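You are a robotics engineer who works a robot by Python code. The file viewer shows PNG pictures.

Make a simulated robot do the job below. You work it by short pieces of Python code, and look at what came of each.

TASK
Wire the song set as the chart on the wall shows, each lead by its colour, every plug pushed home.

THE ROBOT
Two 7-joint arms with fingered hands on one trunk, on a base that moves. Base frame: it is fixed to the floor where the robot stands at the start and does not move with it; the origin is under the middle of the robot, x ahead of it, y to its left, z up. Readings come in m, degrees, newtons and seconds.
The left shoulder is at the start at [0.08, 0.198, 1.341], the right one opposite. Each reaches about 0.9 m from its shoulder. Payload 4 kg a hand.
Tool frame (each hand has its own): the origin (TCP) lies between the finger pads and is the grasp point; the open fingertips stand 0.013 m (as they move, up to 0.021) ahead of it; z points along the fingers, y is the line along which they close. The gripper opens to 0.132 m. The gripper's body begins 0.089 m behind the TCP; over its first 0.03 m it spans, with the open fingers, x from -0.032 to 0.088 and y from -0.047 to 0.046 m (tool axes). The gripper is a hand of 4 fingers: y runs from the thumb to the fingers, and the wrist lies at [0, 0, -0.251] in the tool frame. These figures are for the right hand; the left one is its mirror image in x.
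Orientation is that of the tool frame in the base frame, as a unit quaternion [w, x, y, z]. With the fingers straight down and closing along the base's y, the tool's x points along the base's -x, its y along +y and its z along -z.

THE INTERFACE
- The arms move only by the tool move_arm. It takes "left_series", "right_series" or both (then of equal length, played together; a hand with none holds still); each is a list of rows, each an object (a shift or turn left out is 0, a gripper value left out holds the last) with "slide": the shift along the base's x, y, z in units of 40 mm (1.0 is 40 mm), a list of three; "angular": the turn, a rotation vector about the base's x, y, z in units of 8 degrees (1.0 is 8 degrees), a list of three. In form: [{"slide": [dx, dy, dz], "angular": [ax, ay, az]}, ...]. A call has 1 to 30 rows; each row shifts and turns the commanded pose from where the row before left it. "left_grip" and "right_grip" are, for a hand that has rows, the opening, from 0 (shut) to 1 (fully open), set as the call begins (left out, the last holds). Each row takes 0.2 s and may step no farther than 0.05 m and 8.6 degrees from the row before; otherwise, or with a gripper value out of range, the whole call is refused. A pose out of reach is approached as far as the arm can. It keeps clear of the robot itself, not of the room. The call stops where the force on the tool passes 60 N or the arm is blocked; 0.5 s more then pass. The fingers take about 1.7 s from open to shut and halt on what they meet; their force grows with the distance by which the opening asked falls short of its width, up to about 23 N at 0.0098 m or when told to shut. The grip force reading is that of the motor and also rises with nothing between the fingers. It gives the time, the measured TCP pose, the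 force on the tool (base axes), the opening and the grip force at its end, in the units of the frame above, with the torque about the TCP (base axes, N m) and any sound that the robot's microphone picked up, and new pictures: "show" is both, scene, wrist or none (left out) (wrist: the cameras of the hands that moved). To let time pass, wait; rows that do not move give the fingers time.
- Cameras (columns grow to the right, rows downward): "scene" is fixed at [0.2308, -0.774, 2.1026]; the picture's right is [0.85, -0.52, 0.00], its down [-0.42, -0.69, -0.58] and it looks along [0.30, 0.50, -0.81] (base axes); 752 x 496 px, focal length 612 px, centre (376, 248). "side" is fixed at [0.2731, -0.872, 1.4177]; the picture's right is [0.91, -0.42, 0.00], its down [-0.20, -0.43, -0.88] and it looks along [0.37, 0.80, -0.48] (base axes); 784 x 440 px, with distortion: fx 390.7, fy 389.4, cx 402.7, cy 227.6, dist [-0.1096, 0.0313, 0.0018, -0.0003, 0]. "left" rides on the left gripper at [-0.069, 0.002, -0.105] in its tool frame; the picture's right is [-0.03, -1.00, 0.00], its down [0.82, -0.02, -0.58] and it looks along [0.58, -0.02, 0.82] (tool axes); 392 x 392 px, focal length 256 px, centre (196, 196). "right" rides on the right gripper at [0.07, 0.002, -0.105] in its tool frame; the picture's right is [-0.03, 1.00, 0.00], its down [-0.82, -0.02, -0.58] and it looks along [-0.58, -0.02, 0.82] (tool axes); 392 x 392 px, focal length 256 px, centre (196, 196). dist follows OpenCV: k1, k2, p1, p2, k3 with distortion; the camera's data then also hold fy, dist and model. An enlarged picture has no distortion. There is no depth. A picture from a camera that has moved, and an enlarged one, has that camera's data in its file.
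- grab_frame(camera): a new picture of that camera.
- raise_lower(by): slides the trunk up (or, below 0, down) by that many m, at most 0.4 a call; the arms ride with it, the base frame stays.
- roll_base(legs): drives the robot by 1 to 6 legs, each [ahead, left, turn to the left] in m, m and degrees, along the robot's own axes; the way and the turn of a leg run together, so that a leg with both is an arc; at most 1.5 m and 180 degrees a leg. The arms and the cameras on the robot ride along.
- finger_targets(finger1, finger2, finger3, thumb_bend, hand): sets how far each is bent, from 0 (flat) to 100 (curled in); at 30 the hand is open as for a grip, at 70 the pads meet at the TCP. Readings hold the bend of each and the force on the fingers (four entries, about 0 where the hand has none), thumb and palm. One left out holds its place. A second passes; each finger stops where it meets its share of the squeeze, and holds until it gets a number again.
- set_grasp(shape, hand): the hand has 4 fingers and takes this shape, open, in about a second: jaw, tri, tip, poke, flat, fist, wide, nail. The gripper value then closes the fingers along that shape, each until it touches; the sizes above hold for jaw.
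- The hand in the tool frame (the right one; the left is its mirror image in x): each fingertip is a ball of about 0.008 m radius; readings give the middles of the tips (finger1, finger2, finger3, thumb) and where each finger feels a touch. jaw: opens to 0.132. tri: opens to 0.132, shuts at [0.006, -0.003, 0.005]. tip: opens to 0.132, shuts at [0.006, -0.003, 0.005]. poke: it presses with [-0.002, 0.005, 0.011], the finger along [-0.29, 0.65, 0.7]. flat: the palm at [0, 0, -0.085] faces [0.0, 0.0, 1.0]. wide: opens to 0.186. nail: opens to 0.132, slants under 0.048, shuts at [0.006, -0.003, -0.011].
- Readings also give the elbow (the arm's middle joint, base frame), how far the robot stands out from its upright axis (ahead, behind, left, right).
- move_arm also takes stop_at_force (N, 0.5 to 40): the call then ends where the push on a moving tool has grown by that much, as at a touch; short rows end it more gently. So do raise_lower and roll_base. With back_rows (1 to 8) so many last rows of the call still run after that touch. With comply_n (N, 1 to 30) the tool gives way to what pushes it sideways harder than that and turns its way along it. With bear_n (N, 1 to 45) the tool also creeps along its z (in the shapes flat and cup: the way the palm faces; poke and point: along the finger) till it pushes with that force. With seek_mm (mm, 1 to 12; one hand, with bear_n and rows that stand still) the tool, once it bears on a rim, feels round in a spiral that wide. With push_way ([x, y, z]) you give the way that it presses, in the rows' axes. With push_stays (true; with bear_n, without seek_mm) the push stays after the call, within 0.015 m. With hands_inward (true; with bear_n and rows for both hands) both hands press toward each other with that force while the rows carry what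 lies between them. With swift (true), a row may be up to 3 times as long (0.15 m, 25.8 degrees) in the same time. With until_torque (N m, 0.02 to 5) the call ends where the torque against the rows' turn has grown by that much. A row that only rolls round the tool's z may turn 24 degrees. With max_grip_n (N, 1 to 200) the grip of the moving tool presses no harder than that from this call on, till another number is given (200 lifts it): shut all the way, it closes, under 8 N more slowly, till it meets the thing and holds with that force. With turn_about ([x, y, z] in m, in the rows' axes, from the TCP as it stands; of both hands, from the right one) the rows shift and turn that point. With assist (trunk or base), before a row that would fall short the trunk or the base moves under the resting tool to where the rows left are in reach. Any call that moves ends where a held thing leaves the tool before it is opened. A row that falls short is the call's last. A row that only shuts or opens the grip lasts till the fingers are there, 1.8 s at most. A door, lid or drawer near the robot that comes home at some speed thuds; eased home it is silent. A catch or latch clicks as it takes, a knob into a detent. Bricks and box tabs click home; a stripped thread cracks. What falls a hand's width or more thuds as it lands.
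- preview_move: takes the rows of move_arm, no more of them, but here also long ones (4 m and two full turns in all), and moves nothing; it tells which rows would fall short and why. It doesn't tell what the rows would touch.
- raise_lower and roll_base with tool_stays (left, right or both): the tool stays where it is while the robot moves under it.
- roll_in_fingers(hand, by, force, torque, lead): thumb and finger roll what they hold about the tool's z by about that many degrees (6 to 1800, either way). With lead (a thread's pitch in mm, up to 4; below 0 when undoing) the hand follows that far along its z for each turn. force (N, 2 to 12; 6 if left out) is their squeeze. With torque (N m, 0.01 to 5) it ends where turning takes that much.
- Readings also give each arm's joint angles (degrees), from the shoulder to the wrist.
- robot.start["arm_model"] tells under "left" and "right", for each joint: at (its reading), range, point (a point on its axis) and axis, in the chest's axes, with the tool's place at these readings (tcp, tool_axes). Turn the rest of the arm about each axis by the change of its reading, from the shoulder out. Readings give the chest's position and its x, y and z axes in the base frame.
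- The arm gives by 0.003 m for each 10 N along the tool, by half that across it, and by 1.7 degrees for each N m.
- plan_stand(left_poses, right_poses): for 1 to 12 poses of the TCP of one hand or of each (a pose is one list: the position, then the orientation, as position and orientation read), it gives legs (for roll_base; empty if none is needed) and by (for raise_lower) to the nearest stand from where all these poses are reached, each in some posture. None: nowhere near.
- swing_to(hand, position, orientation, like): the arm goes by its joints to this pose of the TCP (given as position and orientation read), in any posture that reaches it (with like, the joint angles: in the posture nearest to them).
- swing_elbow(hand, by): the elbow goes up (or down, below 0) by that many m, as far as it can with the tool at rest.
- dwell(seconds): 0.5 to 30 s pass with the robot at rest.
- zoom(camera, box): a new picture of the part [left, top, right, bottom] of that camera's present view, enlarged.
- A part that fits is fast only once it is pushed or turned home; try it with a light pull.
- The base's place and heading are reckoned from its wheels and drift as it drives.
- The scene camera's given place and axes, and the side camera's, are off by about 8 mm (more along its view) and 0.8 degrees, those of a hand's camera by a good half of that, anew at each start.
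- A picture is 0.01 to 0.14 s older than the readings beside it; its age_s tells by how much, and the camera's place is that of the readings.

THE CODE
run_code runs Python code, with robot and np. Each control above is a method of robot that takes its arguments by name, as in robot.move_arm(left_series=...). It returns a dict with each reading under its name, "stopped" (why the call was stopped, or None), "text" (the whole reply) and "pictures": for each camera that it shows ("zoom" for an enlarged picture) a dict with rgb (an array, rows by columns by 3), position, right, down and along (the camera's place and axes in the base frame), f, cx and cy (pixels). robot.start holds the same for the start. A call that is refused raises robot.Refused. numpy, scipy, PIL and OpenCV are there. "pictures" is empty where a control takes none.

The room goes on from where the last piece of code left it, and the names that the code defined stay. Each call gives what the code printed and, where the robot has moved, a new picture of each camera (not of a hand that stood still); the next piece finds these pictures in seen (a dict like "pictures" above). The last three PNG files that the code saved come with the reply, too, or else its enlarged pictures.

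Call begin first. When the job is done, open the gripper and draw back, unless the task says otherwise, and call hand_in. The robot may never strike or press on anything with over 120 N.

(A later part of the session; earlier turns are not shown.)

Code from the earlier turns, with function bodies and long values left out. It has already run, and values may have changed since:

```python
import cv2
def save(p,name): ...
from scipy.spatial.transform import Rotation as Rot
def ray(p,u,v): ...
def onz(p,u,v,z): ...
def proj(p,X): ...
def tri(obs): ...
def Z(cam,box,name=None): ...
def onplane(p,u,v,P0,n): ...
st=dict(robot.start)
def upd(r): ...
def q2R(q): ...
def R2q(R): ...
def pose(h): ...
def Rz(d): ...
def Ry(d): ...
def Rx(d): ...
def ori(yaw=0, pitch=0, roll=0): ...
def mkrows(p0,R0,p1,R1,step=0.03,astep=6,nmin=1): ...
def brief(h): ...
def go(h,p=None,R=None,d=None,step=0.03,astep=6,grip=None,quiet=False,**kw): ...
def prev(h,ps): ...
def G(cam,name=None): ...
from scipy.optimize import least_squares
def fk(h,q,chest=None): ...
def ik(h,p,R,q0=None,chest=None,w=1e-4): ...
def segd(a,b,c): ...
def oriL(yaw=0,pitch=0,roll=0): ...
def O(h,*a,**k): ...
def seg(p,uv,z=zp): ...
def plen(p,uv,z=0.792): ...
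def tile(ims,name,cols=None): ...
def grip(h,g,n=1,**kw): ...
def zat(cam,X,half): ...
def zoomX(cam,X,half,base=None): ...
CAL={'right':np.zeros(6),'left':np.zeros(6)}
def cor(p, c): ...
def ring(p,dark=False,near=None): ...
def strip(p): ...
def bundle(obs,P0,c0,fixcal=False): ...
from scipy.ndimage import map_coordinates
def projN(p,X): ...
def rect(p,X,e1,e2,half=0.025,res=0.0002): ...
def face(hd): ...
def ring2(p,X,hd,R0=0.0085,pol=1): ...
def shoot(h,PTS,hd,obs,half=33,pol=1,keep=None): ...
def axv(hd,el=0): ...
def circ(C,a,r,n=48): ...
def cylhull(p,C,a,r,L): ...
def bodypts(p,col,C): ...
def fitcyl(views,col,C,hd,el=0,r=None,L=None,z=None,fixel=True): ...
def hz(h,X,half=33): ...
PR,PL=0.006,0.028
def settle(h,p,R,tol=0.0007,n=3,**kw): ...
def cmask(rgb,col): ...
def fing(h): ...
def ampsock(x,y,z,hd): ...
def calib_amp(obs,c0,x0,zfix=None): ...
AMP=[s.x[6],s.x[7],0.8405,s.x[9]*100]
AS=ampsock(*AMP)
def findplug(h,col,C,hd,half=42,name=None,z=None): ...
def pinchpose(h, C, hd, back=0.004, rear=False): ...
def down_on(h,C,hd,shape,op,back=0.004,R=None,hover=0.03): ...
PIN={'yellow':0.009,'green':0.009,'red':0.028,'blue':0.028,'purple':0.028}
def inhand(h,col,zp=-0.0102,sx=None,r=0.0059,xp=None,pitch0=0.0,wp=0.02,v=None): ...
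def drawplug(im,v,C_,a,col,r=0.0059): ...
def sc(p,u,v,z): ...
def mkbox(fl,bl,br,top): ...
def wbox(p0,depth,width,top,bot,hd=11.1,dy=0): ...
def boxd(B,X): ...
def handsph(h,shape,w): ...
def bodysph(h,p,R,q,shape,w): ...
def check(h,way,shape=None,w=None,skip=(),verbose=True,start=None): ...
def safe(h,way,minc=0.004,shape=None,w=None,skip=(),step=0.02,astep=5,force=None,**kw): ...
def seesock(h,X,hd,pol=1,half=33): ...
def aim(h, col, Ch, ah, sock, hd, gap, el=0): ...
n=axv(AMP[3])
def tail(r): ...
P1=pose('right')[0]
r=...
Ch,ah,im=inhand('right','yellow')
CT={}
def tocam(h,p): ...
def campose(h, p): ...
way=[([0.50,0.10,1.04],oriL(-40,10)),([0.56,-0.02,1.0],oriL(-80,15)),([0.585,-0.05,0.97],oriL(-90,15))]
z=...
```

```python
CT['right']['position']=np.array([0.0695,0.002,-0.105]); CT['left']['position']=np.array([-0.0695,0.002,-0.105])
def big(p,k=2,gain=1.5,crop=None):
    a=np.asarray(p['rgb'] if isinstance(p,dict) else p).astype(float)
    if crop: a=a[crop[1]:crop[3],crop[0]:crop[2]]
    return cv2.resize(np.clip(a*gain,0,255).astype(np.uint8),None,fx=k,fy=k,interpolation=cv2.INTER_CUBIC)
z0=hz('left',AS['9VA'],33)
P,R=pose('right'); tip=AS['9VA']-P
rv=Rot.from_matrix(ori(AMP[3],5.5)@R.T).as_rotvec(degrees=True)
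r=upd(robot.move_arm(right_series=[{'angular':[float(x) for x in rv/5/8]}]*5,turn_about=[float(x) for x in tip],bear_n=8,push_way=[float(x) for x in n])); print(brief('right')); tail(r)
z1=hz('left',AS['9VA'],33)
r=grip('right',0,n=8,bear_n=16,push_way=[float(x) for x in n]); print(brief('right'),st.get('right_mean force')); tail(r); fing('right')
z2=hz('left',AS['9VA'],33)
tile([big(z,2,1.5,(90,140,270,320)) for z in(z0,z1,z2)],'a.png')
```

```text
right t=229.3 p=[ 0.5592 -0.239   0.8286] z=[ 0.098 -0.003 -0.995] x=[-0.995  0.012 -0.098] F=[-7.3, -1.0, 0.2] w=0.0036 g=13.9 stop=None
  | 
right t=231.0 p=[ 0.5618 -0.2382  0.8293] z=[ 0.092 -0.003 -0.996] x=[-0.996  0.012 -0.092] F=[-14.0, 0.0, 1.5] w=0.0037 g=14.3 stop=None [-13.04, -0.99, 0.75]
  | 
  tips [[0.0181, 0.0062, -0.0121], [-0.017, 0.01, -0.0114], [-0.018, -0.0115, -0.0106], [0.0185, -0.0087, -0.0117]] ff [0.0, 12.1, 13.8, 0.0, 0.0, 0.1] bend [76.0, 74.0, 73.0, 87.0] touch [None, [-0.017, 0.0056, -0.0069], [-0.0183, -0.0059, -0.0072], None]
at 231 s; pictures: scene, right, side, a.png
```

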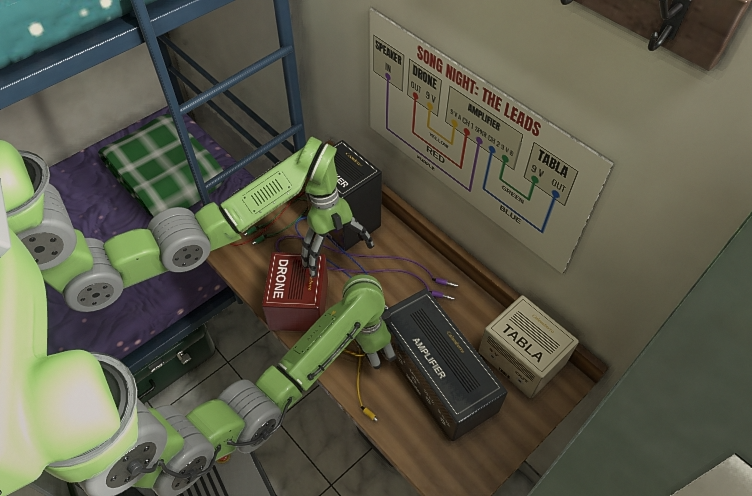

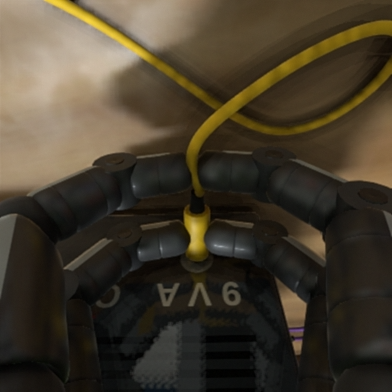

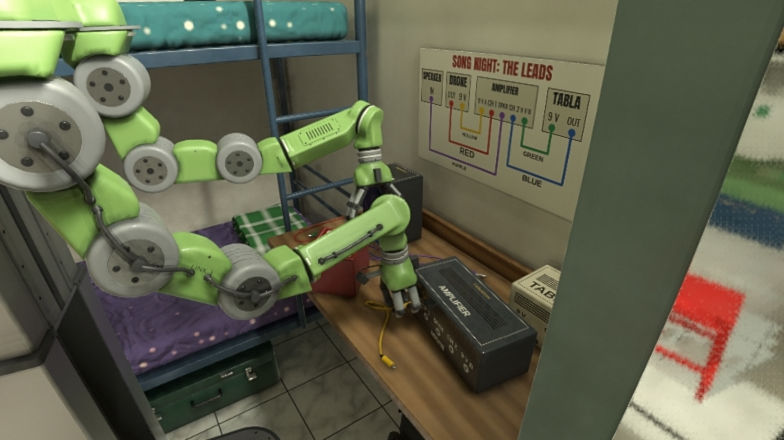

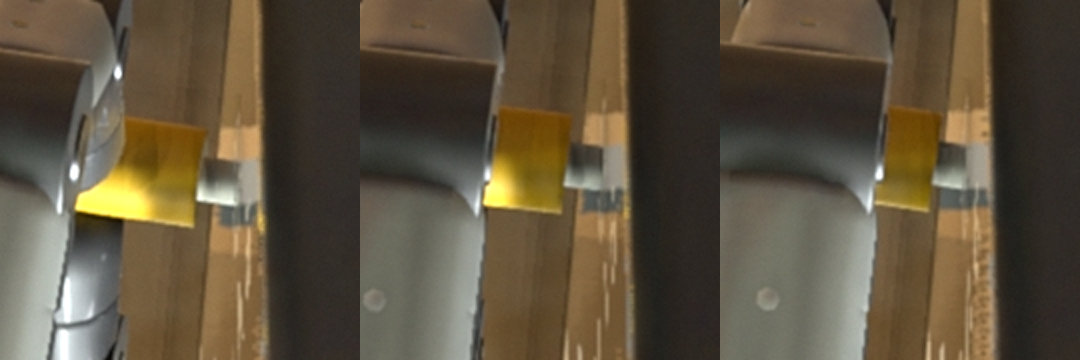

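```python
nn=[float(x) for x in n]
r=grip('right',0,n=5,bear_n=2,push_way=nn); print(brief('right'))
P,R=pose('right'); tip=AS['9VA']-P
rv=Rot.from_matrix(ori(AMP[3],0.5)@R.T).as_rotvec(degrees=True)
r=upd(robot.move_arm(right_series=[{'angular':[float(x) for x in rv/5/8]}]*5+[{}]*3,turn_about=[float(x) for x in tip],bear_n=2,push_way=nn)); print(brief('right'),st.get('right_mean force')); tail(r)
z1=hz('left',AS['9VA'],33)
r=grip('right',0,n=8,bear_n=9,push_way=nn); print(brief('right'),st.get('right_mean force')); tail(r); fing('right')
z2=hz('left',AS['9VA'],33)
tile([big(z,2,1.5,(90,140,270,320)) for z in(z1,z2)]+[hz('right',AS['9VA'],33)],'a.png')
```

```text
right t=232.2 p=[ 0.561  -0.2375  0.8297] z=[ 0.098 -0.003 -0.995] x=[-0.995  0.012 -0.098] F=[-2.8, 0.6, 0.4] w=0.0036 g=13.9 stop=None
right t=234.1 p=[ 0.5602 -0.2392  0.8329] z=[ 0.008 -0.    -1.   ] x=[-1.     0.018 -0.008] F=[-2.7, -0.3, 0.2] w=0.0036 g=14.3 stop=None [-1.71, -0.05, -0.72]
  | 
right t=236.0 p=[ 0.5632 -0.2381  0.834 ] z=[ 0.008 -0.    -1.   ] x=[-1.     0.018 -0.008] F=[-6.3, 1.1, 0.1] w=0.0036 g=14.5 stop=None [-6.59, -0.39, 0.03]
  | heard: snap
  tips [[0.0181, 0.0062, -0.0121], [-0.017, 0.01, -0.0114], [-0.018, -0.0115, -0.0106], [0.0185, -0.0087, -0.0117]] ff [0.0, 11.6, 10.5, 0.0, 0.1, 0.0] bend [76.0, 74.0, 73.0, 87.0] touch [None, [-0.0192, 0.0051, -0.0062], [-0.0177, -0.0052, -0.0071], None]
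at 236 s; pictures: scene, right, side, a.png
```

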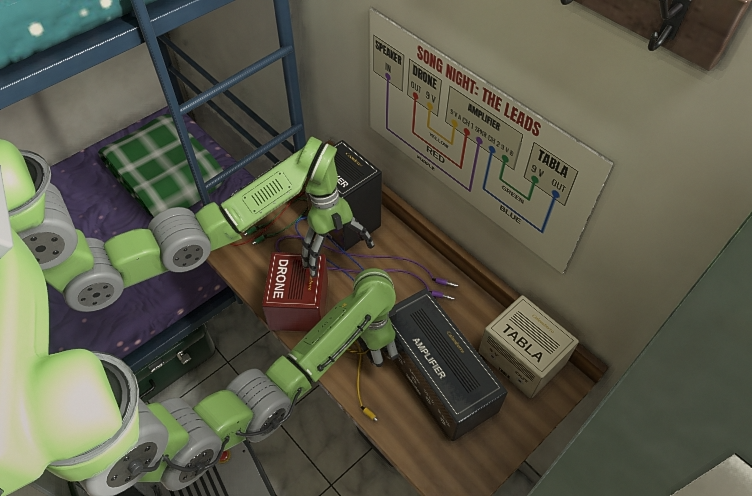

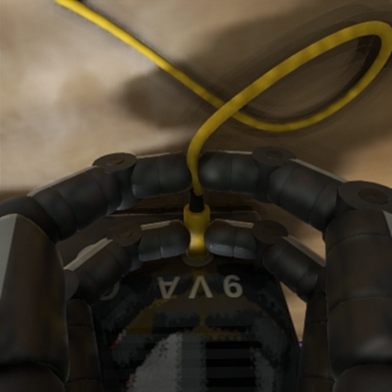

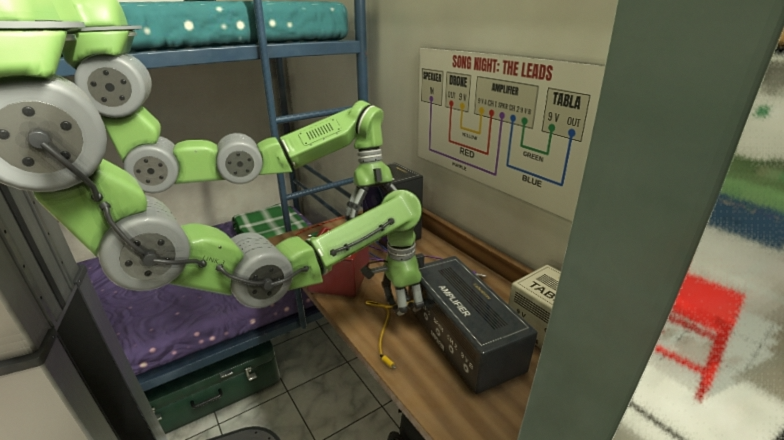

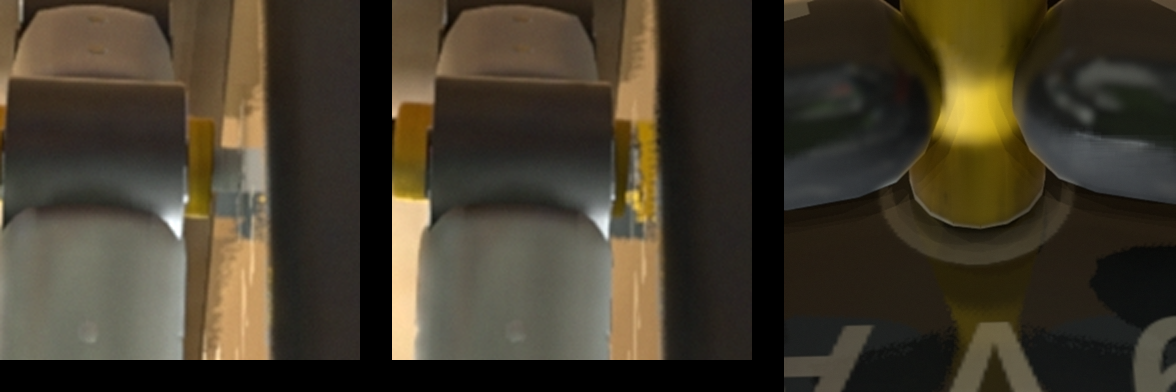

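```python
r=grip('right',0,n=5,bear_n=10,push_way=nn); print(brief('right'),st.get('right_mean force')); tail(r)
r=grip('right',0,n=5,bear_n=1,push_way=nn); P1=pose('right')[0]
r=grip('right',0,n=6,bear_n=2,push_way=[-x for x in nn]); print(brief('right'),st.get('right_mean force'),pose('right')[0]-P1); tail(r)
z1=hz('right',AS['9VA'],33)
grip('right',0.2,n=3,max_grip_n=200); print(brief('right'))
go('right',d=[-0.008,0,0.035],step=0.008,stop_at_force=4)
z2=hz('left',AS['9VA'],33)
tile([z1,big(z2,2,1.5,(90,140,270,320)),hz('right',AS['9VA'],33)],'a.png')
```

```text
right t=237.2 p=[ 0.5637 -0.238   0.8338] z=[ 0.008 -0.    -1.   ] x=[-1.     0.018 -0.008] F=[-9.3, 0.0, 1.1] w=0.0036 g=14.0 stop=None [-8.87, -0.5, 0.75]
  | 
right t=239.8 p=[ 0.5632 -0.2379  0.8344] z=[ 0.008 -0.    -1.   ] x=[-1.     0.018 -0.008] F=[1.7, -1.0, -0.5] w=0.0036 g=13.5 stop=None [2.2, -0.36, -0.41] [-0.0003  0.0002  0.0002]
  | 
right t=241.3 p=[ 0.5628 -0.2378  0.8345] z=[ 0.008 -0.    -1.   ] x=[-1.     0.018 -0.008] F=[-0.7, 0.0, -0.2] w=0.0265 g=0.0 stop=None
right t=243.2 p=[ 0.5556 -0.2375  0.8684] z=[ 0.008 -0.    -1.   ] x=[-1.     0.018 -0.008] F=[-0.2, -0.8, -0.1] w=0.0265 g=0.0 stop=None err 1.4 mm 0.0 deg
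at 243 s; pictures: scene, right, side, a.png
```

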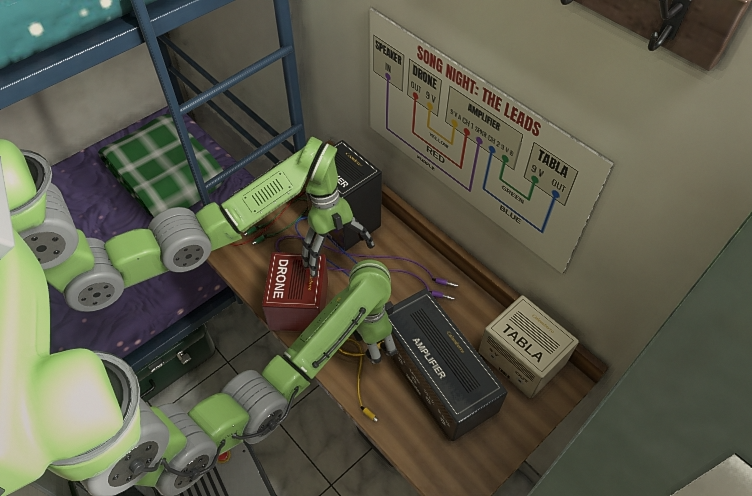

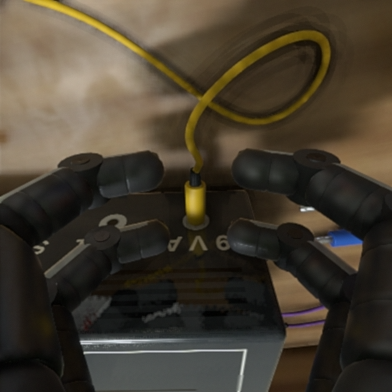

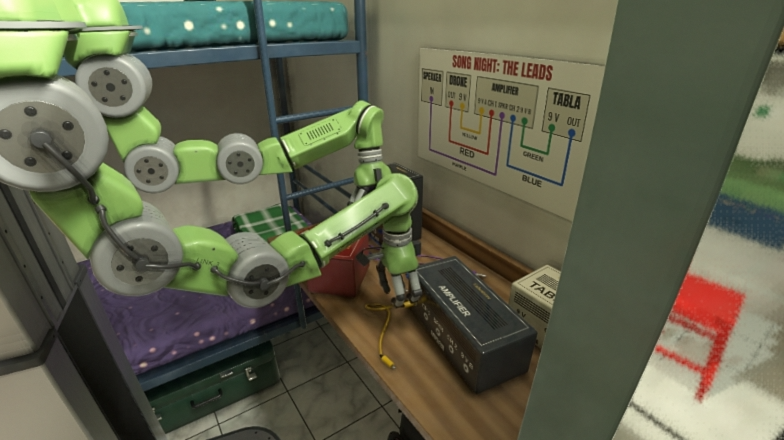

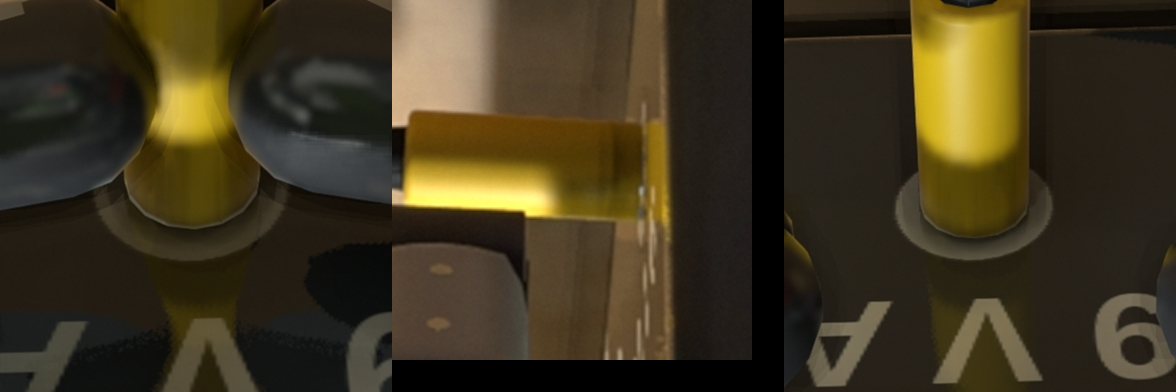

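```python
safe('right',[([0.52,-0.30,0.93],ori(0,5))])
if safe('left',[([0.54,0.0,1.0],oriL(-40,0)),([0.54,0.03,0.97],oriL(0,0))]):
    b=G('left')
    zs=[hz('left',np.array(X),40) for X in [(0.565,0.13,0.80),(0.63,0.03,0.80),(0.64,-0.03,0.80)]]
    tile([big(z,1,1.3) for z in zs],'a.png')
Z('scene',[265,205,385,300],'b.png')
```

```text
clear {'amp': (0.019, 'hand', 0, 0.17)} ik 0.0 [-11.  -2.  46.  73. 121. 146.  41.]
right t=245.3 p=[ 0.5177 -0.2986  0.9312] z=[ 0.088 -0.002 -0.996] x=[-0.996  0.002 -0.088] F=[-0.2, 0.3, 0.6] w=0.0265 g=0.1 stop=None err 2.9 mm 0.2 deg
clear {} ik 0.0 [  2.  -2.  70.  44. 122. 146.  30.]
left t=251.0 p=[0.5392 0.0298 0.9705] z=[ 0.    -0.006 -1.   ] x=[ 1.     0.004 -0.   ] F=[0.1, 0.9, -0.6] w=0.1297 g=0.0 stop=None err 1.0 mm 0.4 deg
at 251 s; pictures: scene, right, left, side, a.png, b.png
```

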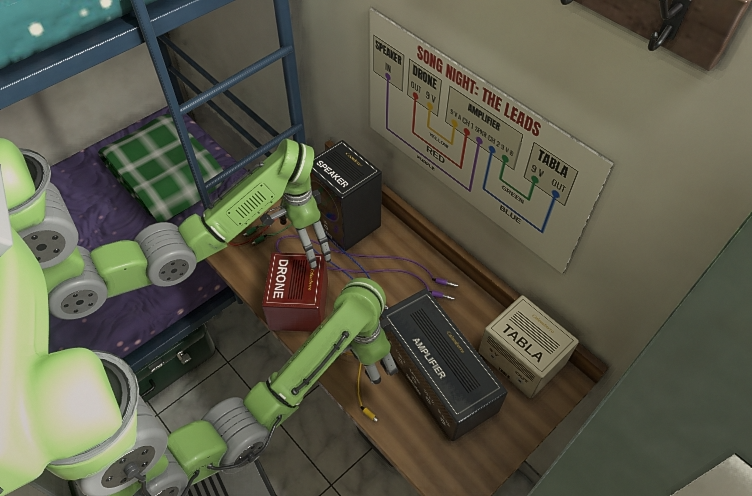

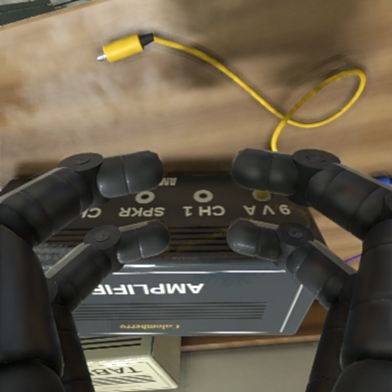

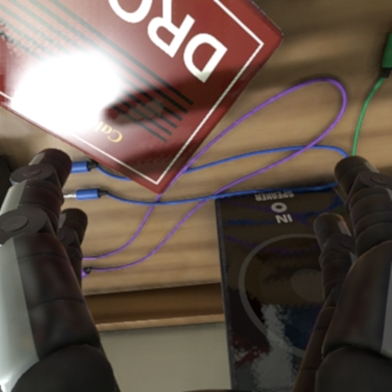

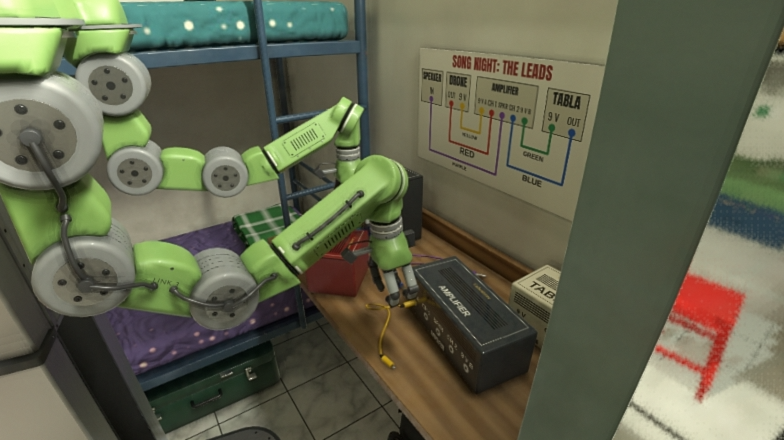

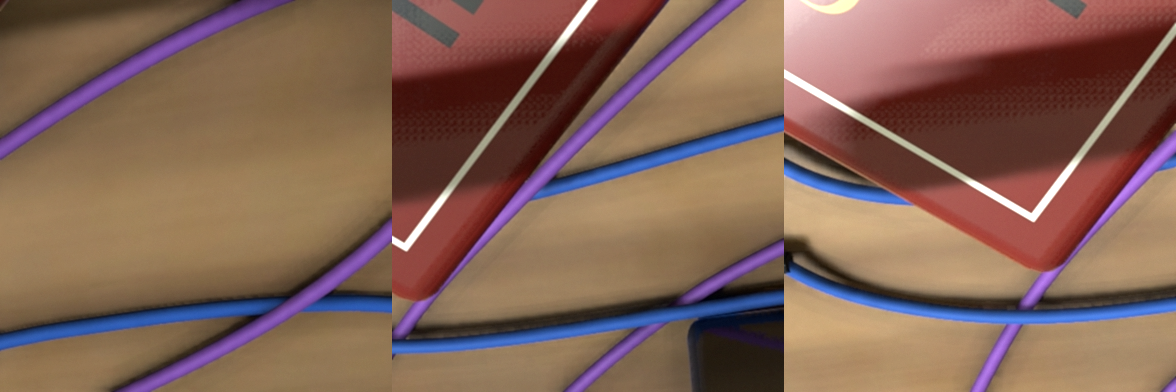

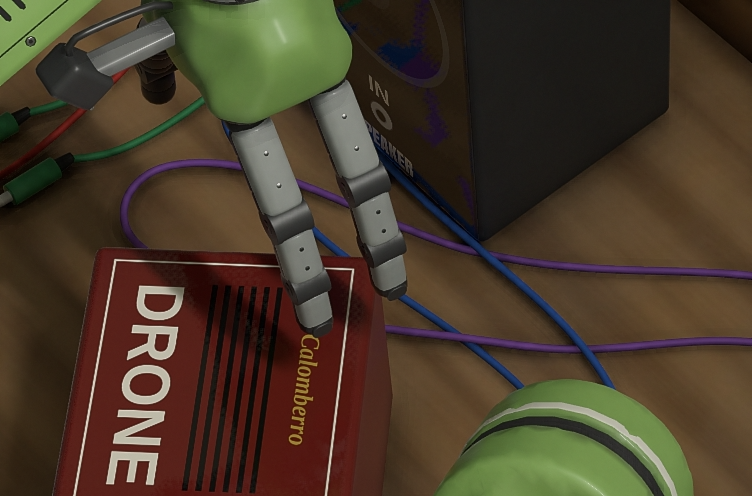

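```python
PR=0.006
def chroma(rgb,col):
    a=cv2.GaussianBlur(np.asarray(rgb).astype(np.float32),(0,0),0.8); R_,G_,B_=a[...,0],a[...,1],a[...,2]
    if col=='yellow': return np.minimum(G_-B_-0.28*R_,2*(G_-0.6*R_))
    if col=='red': return R_-1.7*G_+0.2*(R_-B_)*0
    if col=='green': return G_-R_
    if col=='blue': return B_-R_*1.1
    if col=='purple': return B_-G_*1.05
def model_pts(v,C,a,rb,L=PL,r=PR):
    # points, outward image normals and kind of the visible coloured edges
    o=v['position']; w=o-C; w=w-a*(w@a); d=np.linalg.norm(w); e1=w/d; e2=np.cross(a,e1); ph=np.arccos(r/d)
    P=[];Q=[];K=[]
    for t in np.linspace(-1.25,1.25,21):
        u=np.cos(t)*e1+np.sin(t)*e2; P.append(C+a*L/2+r*u); Q.append(C+a*(L/2+0.001*np.cos(t))+(r+0.001*abs(np.sin(t)))*u); K.append(0)
    for sgn in(-1,1):
        u=np.cos(ph)*e1+sgn*np.sin(ph)*e2
        for s in np.linspace(-L/2+0.001,L/2-0.001,20): P.append(C+a*s+r*u); Q.append(C+a*s+(r+0.001)*u); K.append(1)
    for t in np.linspace(-1.2,1.2,17):
        u=np.cos(t)*e1+np.sin(t)*e2; P.append(C-a*L/2+rb*u); Q.append(C-a*L/2+(rb-0.001)*u); K.append(2)
    P=np.array(P);Q=np.array(Q); p=np.c_[projN(v,P)]; q=np.c_[projN(v,Q)]; n=q-p; n/=np.linalg.norm(n,axis=1)[:,None]
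    return P,p,n,np.array(K)
def edgefit(v,col,un,x0,sc,prior=None,occl=None,rng=(22,12,6,4)):
    ch=chroma(v['rgb'],col); x=np.array(x0,float); H,W=ch.shape
    for Rg in rng:
        P,p,n,K=model_pts(v,*un(x)); ts=np.arange(-Rg-2,Rg+2.01,0.5)
        pr=map_coordinates(ch,[p[:,1:2]+n[:,1:2]*ts-.5,p[:,0:1]+n[:,0:1]*ts-.5],order=1,mode='nearest')
        pr=np.sqrt(np.clip(pr,0,None)+6)
        g=-(pr[:,4:]-pr[:,:-4]); g*=np.exp(-0.5*(ts[2:-2]/(Rg*1.2))**2); i=g.argmax(1); gm=g.max(1)
        wgt=np.clip(g-0.6*gm[:,None],0,None)*(np.abs(np.arange(g.shape[1])-i[:,None])<=4)+1e-9; t=(wgt*ts[2:-2]).sum(1)/wgt.sum(1)
        ok=(gm>0.35)&(p[:,0]>3)&(p[:,0]<W-3)&(p[:,1]>3)&(p[:,1]<H-3)
        if occl is not None: ok&=~occl(P,p)
        tg=p+n*t[:,None]; mm=np.linalg.norm(un(x)[0]-v['position'])/v['f']*1000
        def f(x):
            _,p2,_,_=model_pts(v,*un(x)); e=((p2-tg)*n).sum(1)[ok]*mm
            return e if prior is None else np.r_[e,prior(x)]
        s=least_squares(f,x,x_scale=sc,loss='soft_l1',f_scale=0.3 if Rg>8 else 0.1); x=s.x
    im=big(v,1,1.5); C,a=un(x)[:2]; drawplug(im,v,C,a,col,PR)
    for (x_,y_),k in zip(tg[ok],K[ok]): cv2.circle(im,(int(x_),int(y_)),1,(255,0,255),-1)
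    return x,im,float(np.median(np.abs(s.fun[:ok.sum()]))),[int((K[ok]==k).sum()) for k in range(3)]
safe('right',[([0.545,-0.24,0.86],ori(-1,0))],skip=())
X=AS['9VA']; v=hz('right',X-[0.014,0,0],45)
def un(x): 
    a=axv(x[3]*100,x[4]*100); return x[:3],a,x[5],PL,PR
x,im,med,cnt=edgefit(v,'yellow',un,np.r_[X-[0.014,0,0],0,0,0.004],[1e-3]*3+[.02,.02,1e-3]); print(x,med,cnt)
def un2(x): return np.r_[x[0],x[1],0.8405],axv(x[2]*100,0),x[3],x[4],x[5]
x2,im2,med,cnt=edgefit(v,'yellow',un2,np.r_[X[:2]-[0.014,0],0,0.004,0.028,0.006],[1e-3]*2+[.02,1e-3,1e-3,1e-3]); print(x2*1000,med,cnt)
tile([im,im2],'a.png')
```

```text
clear {'amp': (0.022, 'hand', 0, 1.0)} ik 0.0 [-17.  13.  31.  58. 134. 128.  62.]
right t=252.4 p=[ 0.5471 -0.2426  0.8588] z=[ 0.     0.002 -1.   ] x=[-1.     0.016  0.   ] F=[-0.3, -0.1, -0.3] w=0.0265 g=0.2 stop=None err 3.6 mm 0.1 deg
[ 0.5824 -0.2401  0.8404 -0.0157  0.0003  0.0037] 0.066609868355851 [21, 40, 17]
[ 582.2719 -240.0896  -15.8046    3.8016   28.0917    5.9806] 0.0631532039533812 [21, 40, 17]
at 252 s; pictures: scene, right, side, a.png
```

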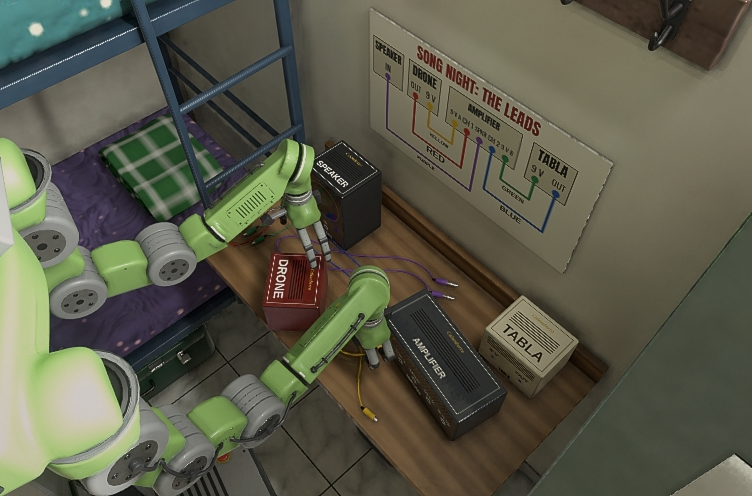

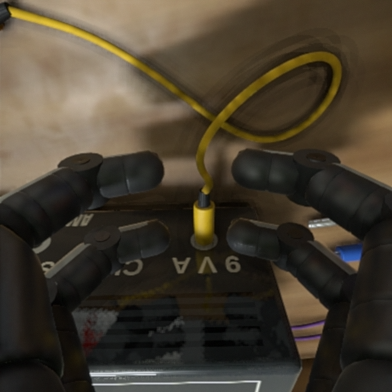

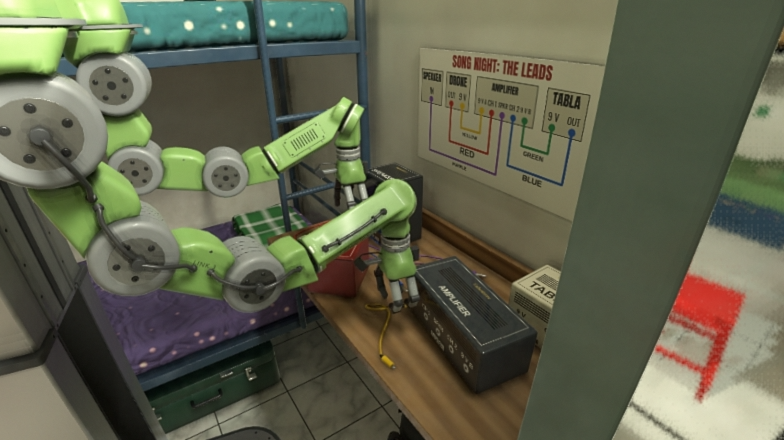

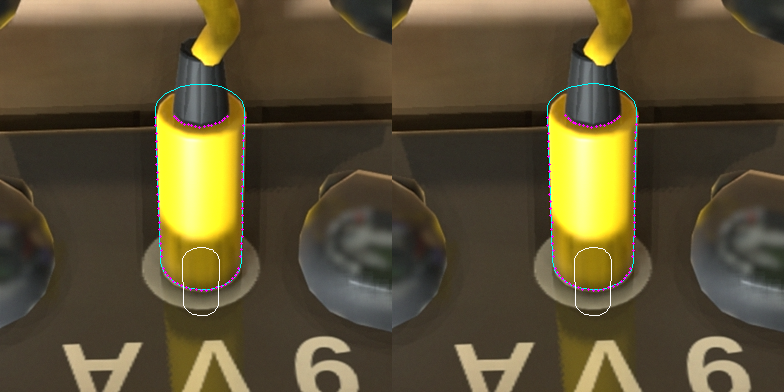

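```python
RB=0.0038
ok=safe('right',[([0.53,-0.25,0.93],ori(0,3)),([0.47,-0.33,0.98],ori(0,8))]) and safe('left',[([0.36,0.10,0.98],oriL(10,8))])
if ok:
    r=upd(robot.roll_base(legs=[[0.13,0,0]])); print(r['stopped'],st['robot x, y, heading'],st['left_position'],st['right_position'],st['stands out'])
```

```text
clear {'amp': (0.025, 'hand', 0, 0.25)} ik 0.0 [ -8. -17.  59.  84. 106. 162.  24.]
right t=255.4 p=[ 0.4698 -0.3329  0.9811] z=[ 0.146  0.002 -0.989] x=[-0.989 -0.002 -0.146] F=[0.2, 0.3, 0.2] w=0.0265 g=0.2 stop=None err 3.1 mm 0.4 deg
clear {} ik 0.0 [ 18. -46.  70.  98. 119. 151.  21.]
NOT MOVING: left hand would fall short: row 4 (row 4: the arm would meet the robot's body; short by 0.023 m and 1.0 degrees; another posture of the arm reaches the last pose; with assist the robot looks for a place from which the rows are in reach)
left fingertips at the last pose, as now bent (base frame): [[0.356, 0.026, 0.972], [0.391, 0.032, 0.977], [0.366, 0.178, 0.978], [0.331, 0.171, 0.973]]
at 255 s; pictures: scene, right, side
```

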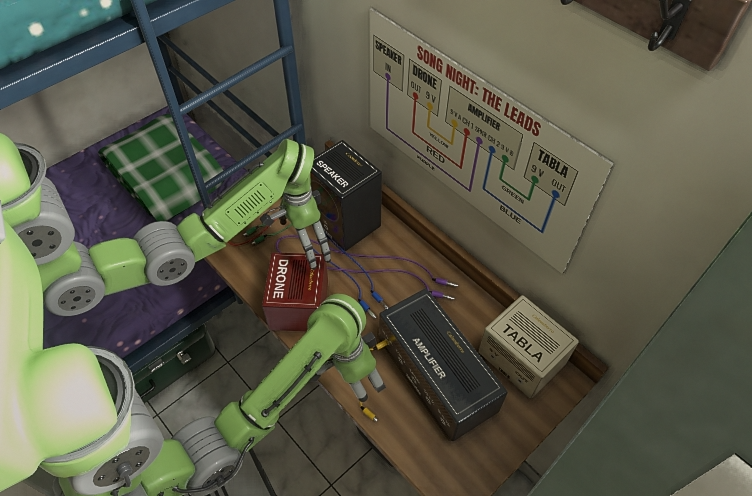

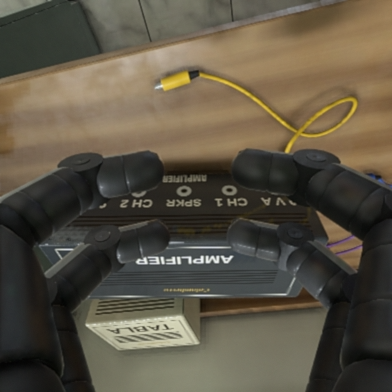

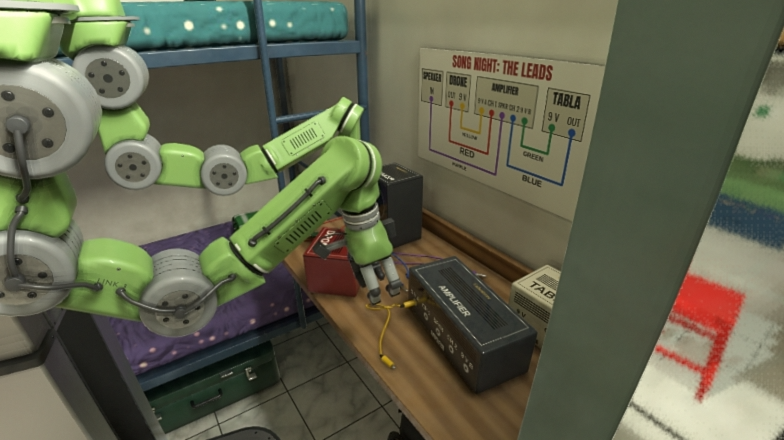

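```python
if safe('left',[([0.41,0.10,0.97],oriL(10,3))]):
    r=upd(robot.roll_base(legs=[[0.13,0,0]])); print(r['stopped'],st['robot x, y, heading'],st['left_position'],st['right_position'],st['stands out'])
```

```text
clear {} ik 0.0 [ 15. -35.  75.  77. 116. 153.  22.]
left t=257.5 p=[0.4119 0.1006 0.9705] z=[ 0.051  0.016 -0.999] x=[0.984 0.173 0.053] F=[0.0, 0.1, -0.2] w=0.1297 g=0.0 stop=None err 2.1 mm 0.4 deg
None [0.1269, -0.1775, -0.4] [0.5449, 0.1007, 0.9693] [0.6048, -0.3333, 0.9802] [0.5, 0.275, 0.368, 0.275]
at 259 s; pictures: scene, right, left, side
```

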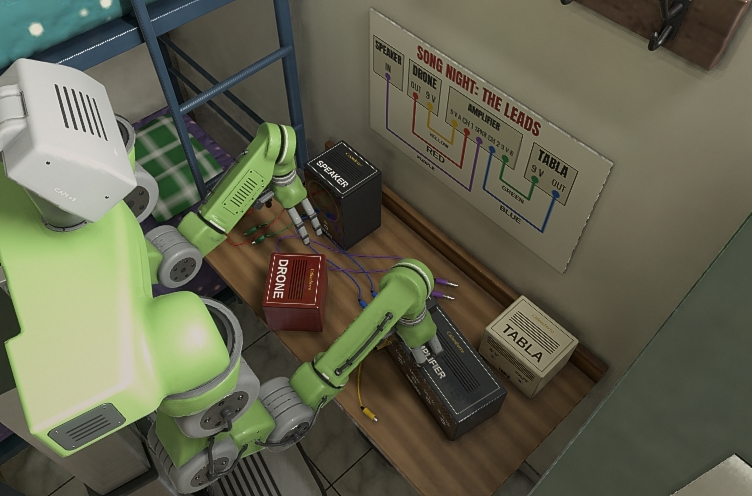

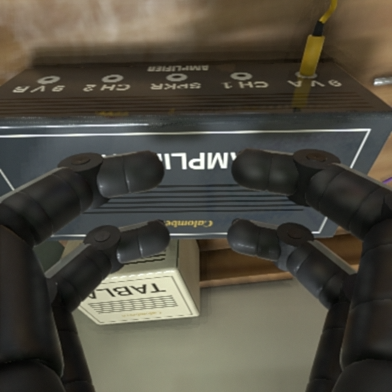

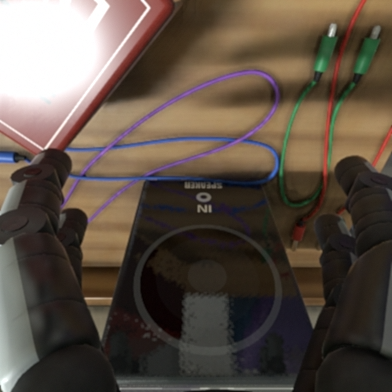

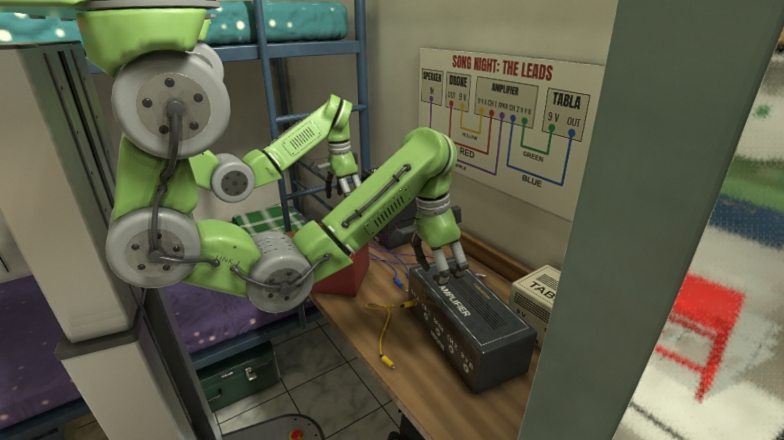

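```python
ZT=0.7997; ZP=ZT+0.006
def findplug(h,col,C,hd,half=42,name=None,z=None,ims=None):
    z=ZP if z is None else z
    v=hz(h,np.array([C[0],C[1],z]),half); f,im=fitcyl([v],col,np.array([C[0],C[1],z]),hd,r=0.006,L=PL,z=z)
    print(col,'C',f['C'],'hd',round(f['hd'],1),'rms',round(f['rms'],3))
    if name: tile(im,name)
    if ims is not None: ims+=im
    return f
ss=seesock('right',AS['SPKR'],AMP[3]); print(AS['SPKR'])
safe('right',[([0.62,-0.2,1.0],ori(-30,3))]); upd(robot.set_grasp(shape='jaw',hand='right')); grip('right',0.17)
if safe('right',[([0.645,-0.10,0.96],ori(-78,0))]):
    ims=[]
    fA=findplug('right','blue',[0.607,-0.115],-85,ims=ims); fB=findplug('right','blue',[0.646,-0.105],-85,ims=ims); tile(ims,'a.png')
print(st['right_joint angles'])
```

```text
ring score 0.9 rms 0.018 on face [ 0.596  -0.352   0.8391] on z [ 0.5956 -0.3519  0.8405] by size [ 0.5927 -0.3511  0.8494] rad 9.0
[ 0.596  -0.3508  0.8405]
clear {} ik 0.0 [-25.  -4.  66.  57. 109. 158.  75.]
right t=262.0 p=[ 0.6165 -0.2003  1.0004] z=[ 0.049 -0.027 -0.998] x=[-0.866  0.496 -0.056] F=[-0.3, -0.3, -0.3] w=0.0265 g=0.0 stop=None err 3.5 mm 0.3 deg
clear {} ik 0.0 [-33.  34.   4.  78. 113. 156. 134.]
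right t=268.1 p=[ 0.6456 -0.1008  0.9585] z=[-0.004 -0.002 -1.   ] x=[-0.204  0.979 -0.001] F=[-0.3, 0.6, 0.1] w=0.0224 g=0.0 stop=None err 1.8 mm 0.3 deg
blue C [ 0.6117 -0.1167  0.8057] hd -83.8 rms 0.297
blue C [ 0.6494 -0.1123  0.8057] hd -83.5 rms 0.236
[-32.7, 30.3, 11.5, 73.4, 114.2, 154.7, 134.8]
at 268 s; pictures: scene, right, side, a.png
```

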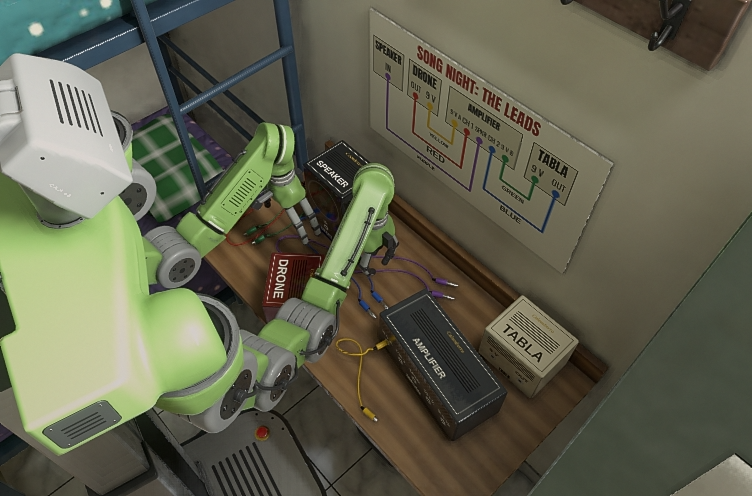

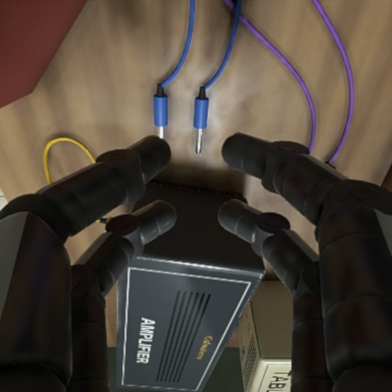

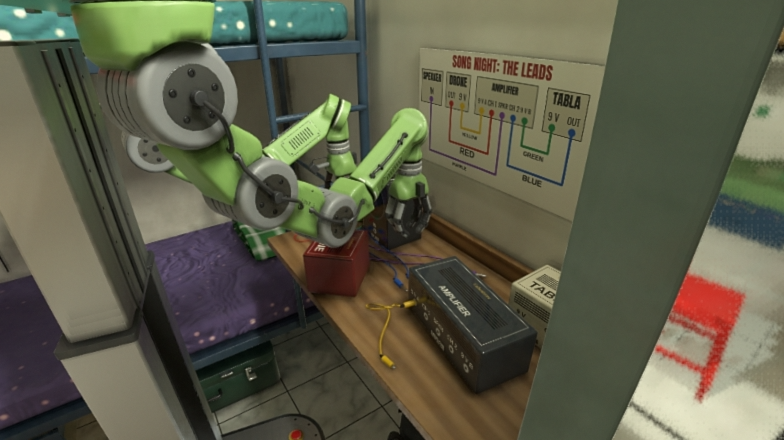

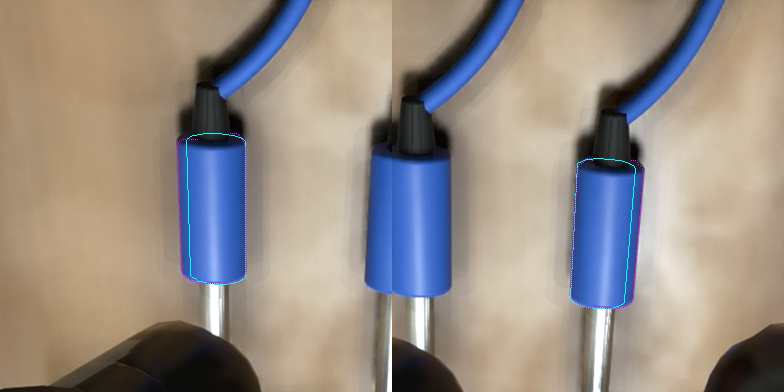

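```python
DIM={c_:dict(r=0.007,L=0.028,rb=0.0038,pin=0.028,pr=0.0032) for c_ in('red','blue','purple')}
DIM.update({c_:dict(r=0.006,L=0.028,rb=0.0038,pin=0.009,pr=0.0027) for c_ in('yellow','green')})
def drawplug(im,v,C_,a,col,r=None):
    D=DIM[col]; uv,_=cylhull(v,C_,a,D['r'],D['L']); cv2.polylines(im,[np.round(uv-.5).astype(np.int32)],True,(0,255,255),1)
    uv,_=cylhull(v,C_+a*(D['L']/2+D['pin']/2),a,D['pr'],D['pin']); cv2.polylines(im,[np.round(uv-.5).astype(np.int32)],True,(255,255,255),1)
def findplug(h,col,C,hd,half=42,name=None,z=None,ims=None):
    D=DIM[col]; z=ZT+D['r'] if z is None else z
    v=hz(h,np.array([C[0],C[1],z]),half); f,im=fitcyl([v],col,np.array([C[0],C[1],z]),hd,r=D['r'],L=D['L'],z=z)
    print(col,'C',f['C'],'hd',round(f['hd'],1),'rms',round(f['rms'],3)); f['v']=v
    if name: tile(im,name)
    if ims is not None: ims+=im
    return f
Cb=np.array([0.650,-0.1123,ZT+0.007]); tcp=pinchpose('right',Cb,-83.5); tcp[2]=0.86
if safe('right',[(tcp,ori(-83.5))]):
    v=hz('right',Cb+axv(-83.5)*0.01,48)
    def un2(x): return np.r_[x[0],x[1],ZT+x[5]],axv(x[2]*100,0),x[3],x[4],x[5]
    x2,im2,med,cnt=edgefit(v,'blue',un2,np.r_[Cb[:2],-0.835,0.004,0.028,0.007],[1e-3]*2+[.02,1e-3,1e-3,1e-3]); print(x2*1000,med,cnt)
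    tile([big(im2,2,1)],'a.png')
```

```text
clear {} ik 0.0 [-33.  31.   5.  62. 138. 122. 165.]
right t=269.6 p=[ 0.6478 -0.0916  0.8604] z=[ 0.001  0.004 -1.   ] x=[-0.116  0.993  0.004] F=[0.1, 1.2, 0.2] w=0.0224 g=0.0 stop=None err 1.3 mm 0.3 deg
[ 649.4072 -111.8613 -836.2407    6.9677   28.4817    6.876 ] 0.01523956527282993 [21, 40, 14]
at 270 s; pictures: scene, right, side, a.png
```

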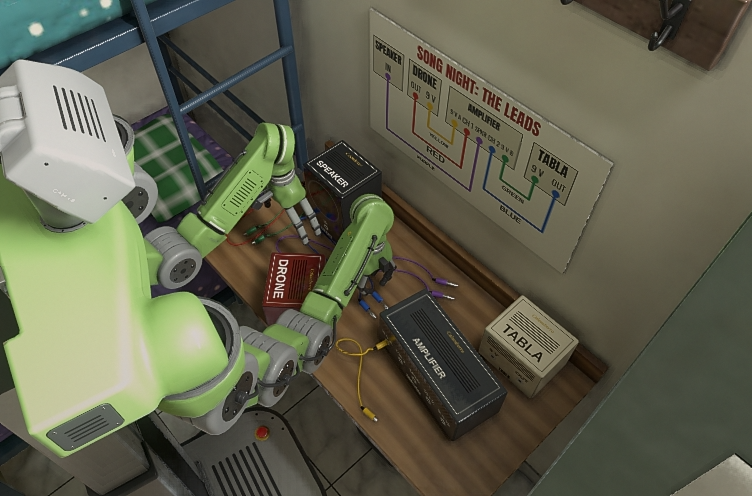

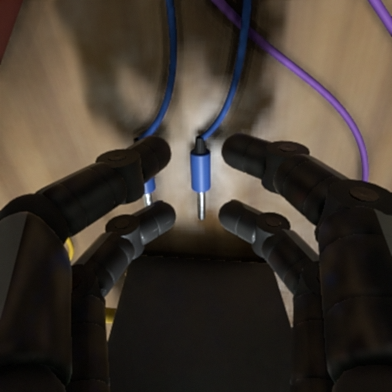

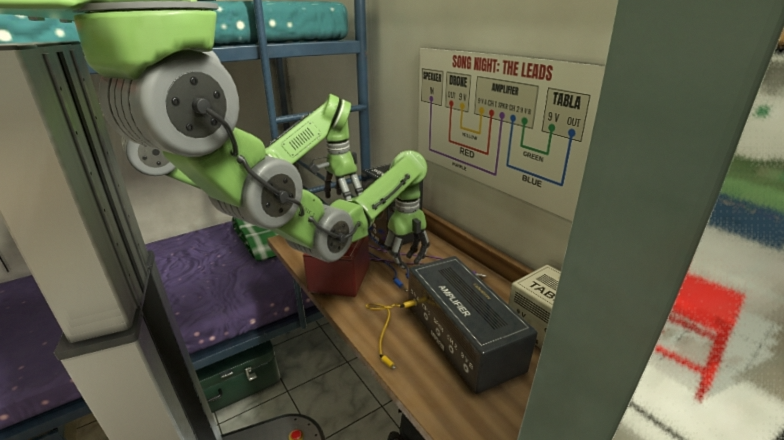

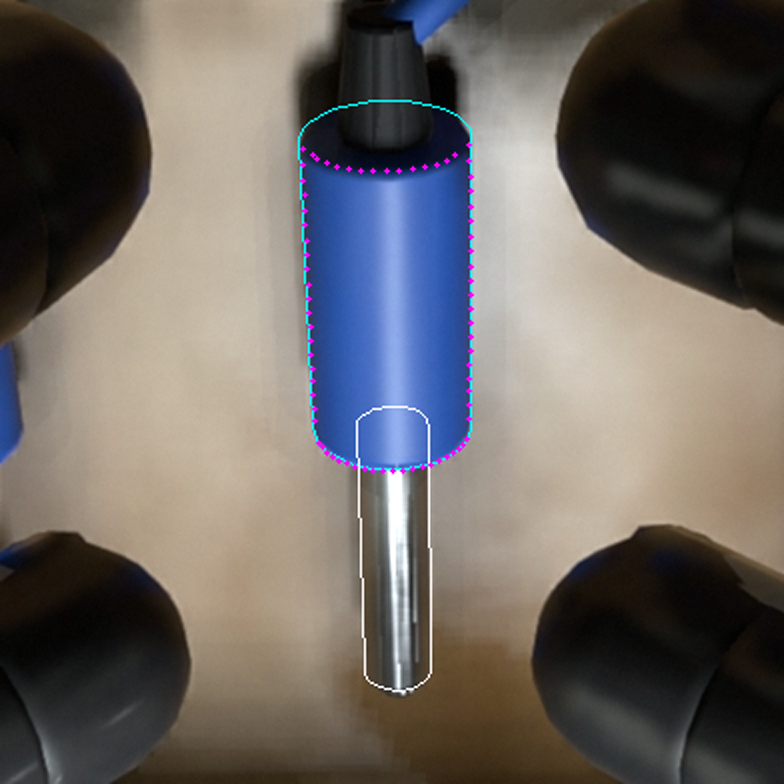

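```python
for c_ in('red','blue','purple'): DIM[c_].update(pin=0.030,L=0.0283); PIN[c_]=0.030
def drag(h,col,C,hd,C1,hd1,op=0.19,lift=0.04,via=None):
    C=np.array([C[0],C[1],ZT]); R=O(h,hd); t0=pinchpose(h,C,hd,0.002); t0[2]=ZT+0.014
    t1=pinchpose(h,np.array([C1[0],C1[1],ZT]),hd1,0.002); t1[2]=ZT+0.0155
    c,e=check(h,[(t0+[0,0,0.03],R),(t0,R),(t1,O(h,hd1)),(t1+[0,0,lift],O(h,hd1))],'jaw',op*0.132,skip=('table',))
    if c<0.003 or e>0.002: print('NO'); return False
    down_on(h,C,hd,'jaw',op,back=0.002)
    grip(h,0,n=8,bear_n=3,max_grip_n=7); print(brief(h)); fing(h)
    t1[2]=pose(h)[0][2]+0.001
    go(h,t1,O(h,hd1),step=0.012,astep=4); fing(h)
    grip(h,op,max_grip_n=200); go(h,d=[0,0,lift],step=0.015); return True
if drag('right','blue',[0.6494,-0.1119],-74,[0.715,-0.122],-62):
    fB=findplug('right','blue',[0.715,-0.122],-62,name='a.png')
print(st['right_joint angles'])
```

```text
clear {} ik 0.0 [-29.  46.  -5.  51. 143. 112. 144.]
right t=274.6 p=[ 0.6446 -0.0925  0.8176] z=[-0.002  0.004 -1.   ] x=[-0.273  0.962  0.004] F=[1.9, -0.7, 3.2] w=0.0249 g=0.1 stop=None
  tips [[0.0179, 0.02, 0.0053], [-0.0179, 0.0201, 0.0052], [-0.0181, -0.0203, 0.0054], [0.0185, -0.0199, 0.0045]] ff [0.1, 0.1, 0.2, 0.0, 0.1, 0.0] bend [62.0, 63.0, 63.0, 62.0] touch [None, [-0.0198, 0.0047, -0.0059], [-0.0191, -0.0059, -0.0057], None]
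right t=276.7 p=[ 0.6446 -0.092   0.8189] z=[-0.002  0.004 -1.   ] x=[-0.273  0.962  0.004] F=[0.4, 0.5, 3.0] w=0.0 g=5.2 stop=None
  tips [[0.0177, 0.0057, 0.0065], [-0.0181, 0.0123, 0.0057], [-0.0178, -0.0116, 0.0063], [0.0185, -0.0015, 0.0051]] ff [0.0, 5.7, 6.5, 0.0, 0.0, 0.0] bend [70.0, 68.0, 68.0, 70.0] touch [None, [-0.0194, 0.0067, 0.0073], [-0.0172, -0.0065, 0.0085], None]
right t=278.6 p=[ 0.7059 -0.1045  0.8194] z=[-0.    -0.004 -1.   ] x=[-0.476  0.88  -0.004] F=[0.3, 0.0, 1.4] w=0.0 g=4.6 stop=None err 0.6 mm 0.5 deg
  tips [[0.0177, 0.0057, 0.0065], [-0.0173, 0.0108, 0.0049], [-0.018, -0.0093, 0.0046], [0.0191, -0.0035, 0.0053]] ff [0.0, 4.6, 4.3, 0.0, 0.1, 0.0] bend [70.0, 69.0, 69.0, 70.0] touch [None, [-0.0188, 0.0062, 0.0094], [-0.0177, -0.0044, 0.0078], None]
right t=280.5 p=[ 0.7058 -0.1046  0.8589] z=[-0.    -0.004 -1.   ] x=[-0.473  0.881 -0.004] F=[0.1, -0.2, -0.2] w=0.026 g=0.1 stop=None err 0.6 mm 0.2 deg
blue C [ 0.7153 -0.124   0.8067] hd -53.6 rms 0.116
[-29.1, 45.4, -4.6, 53.6, 141.2, 115.9, 141.8]
at 280 s; pictures: scene, right, side, a.png
```

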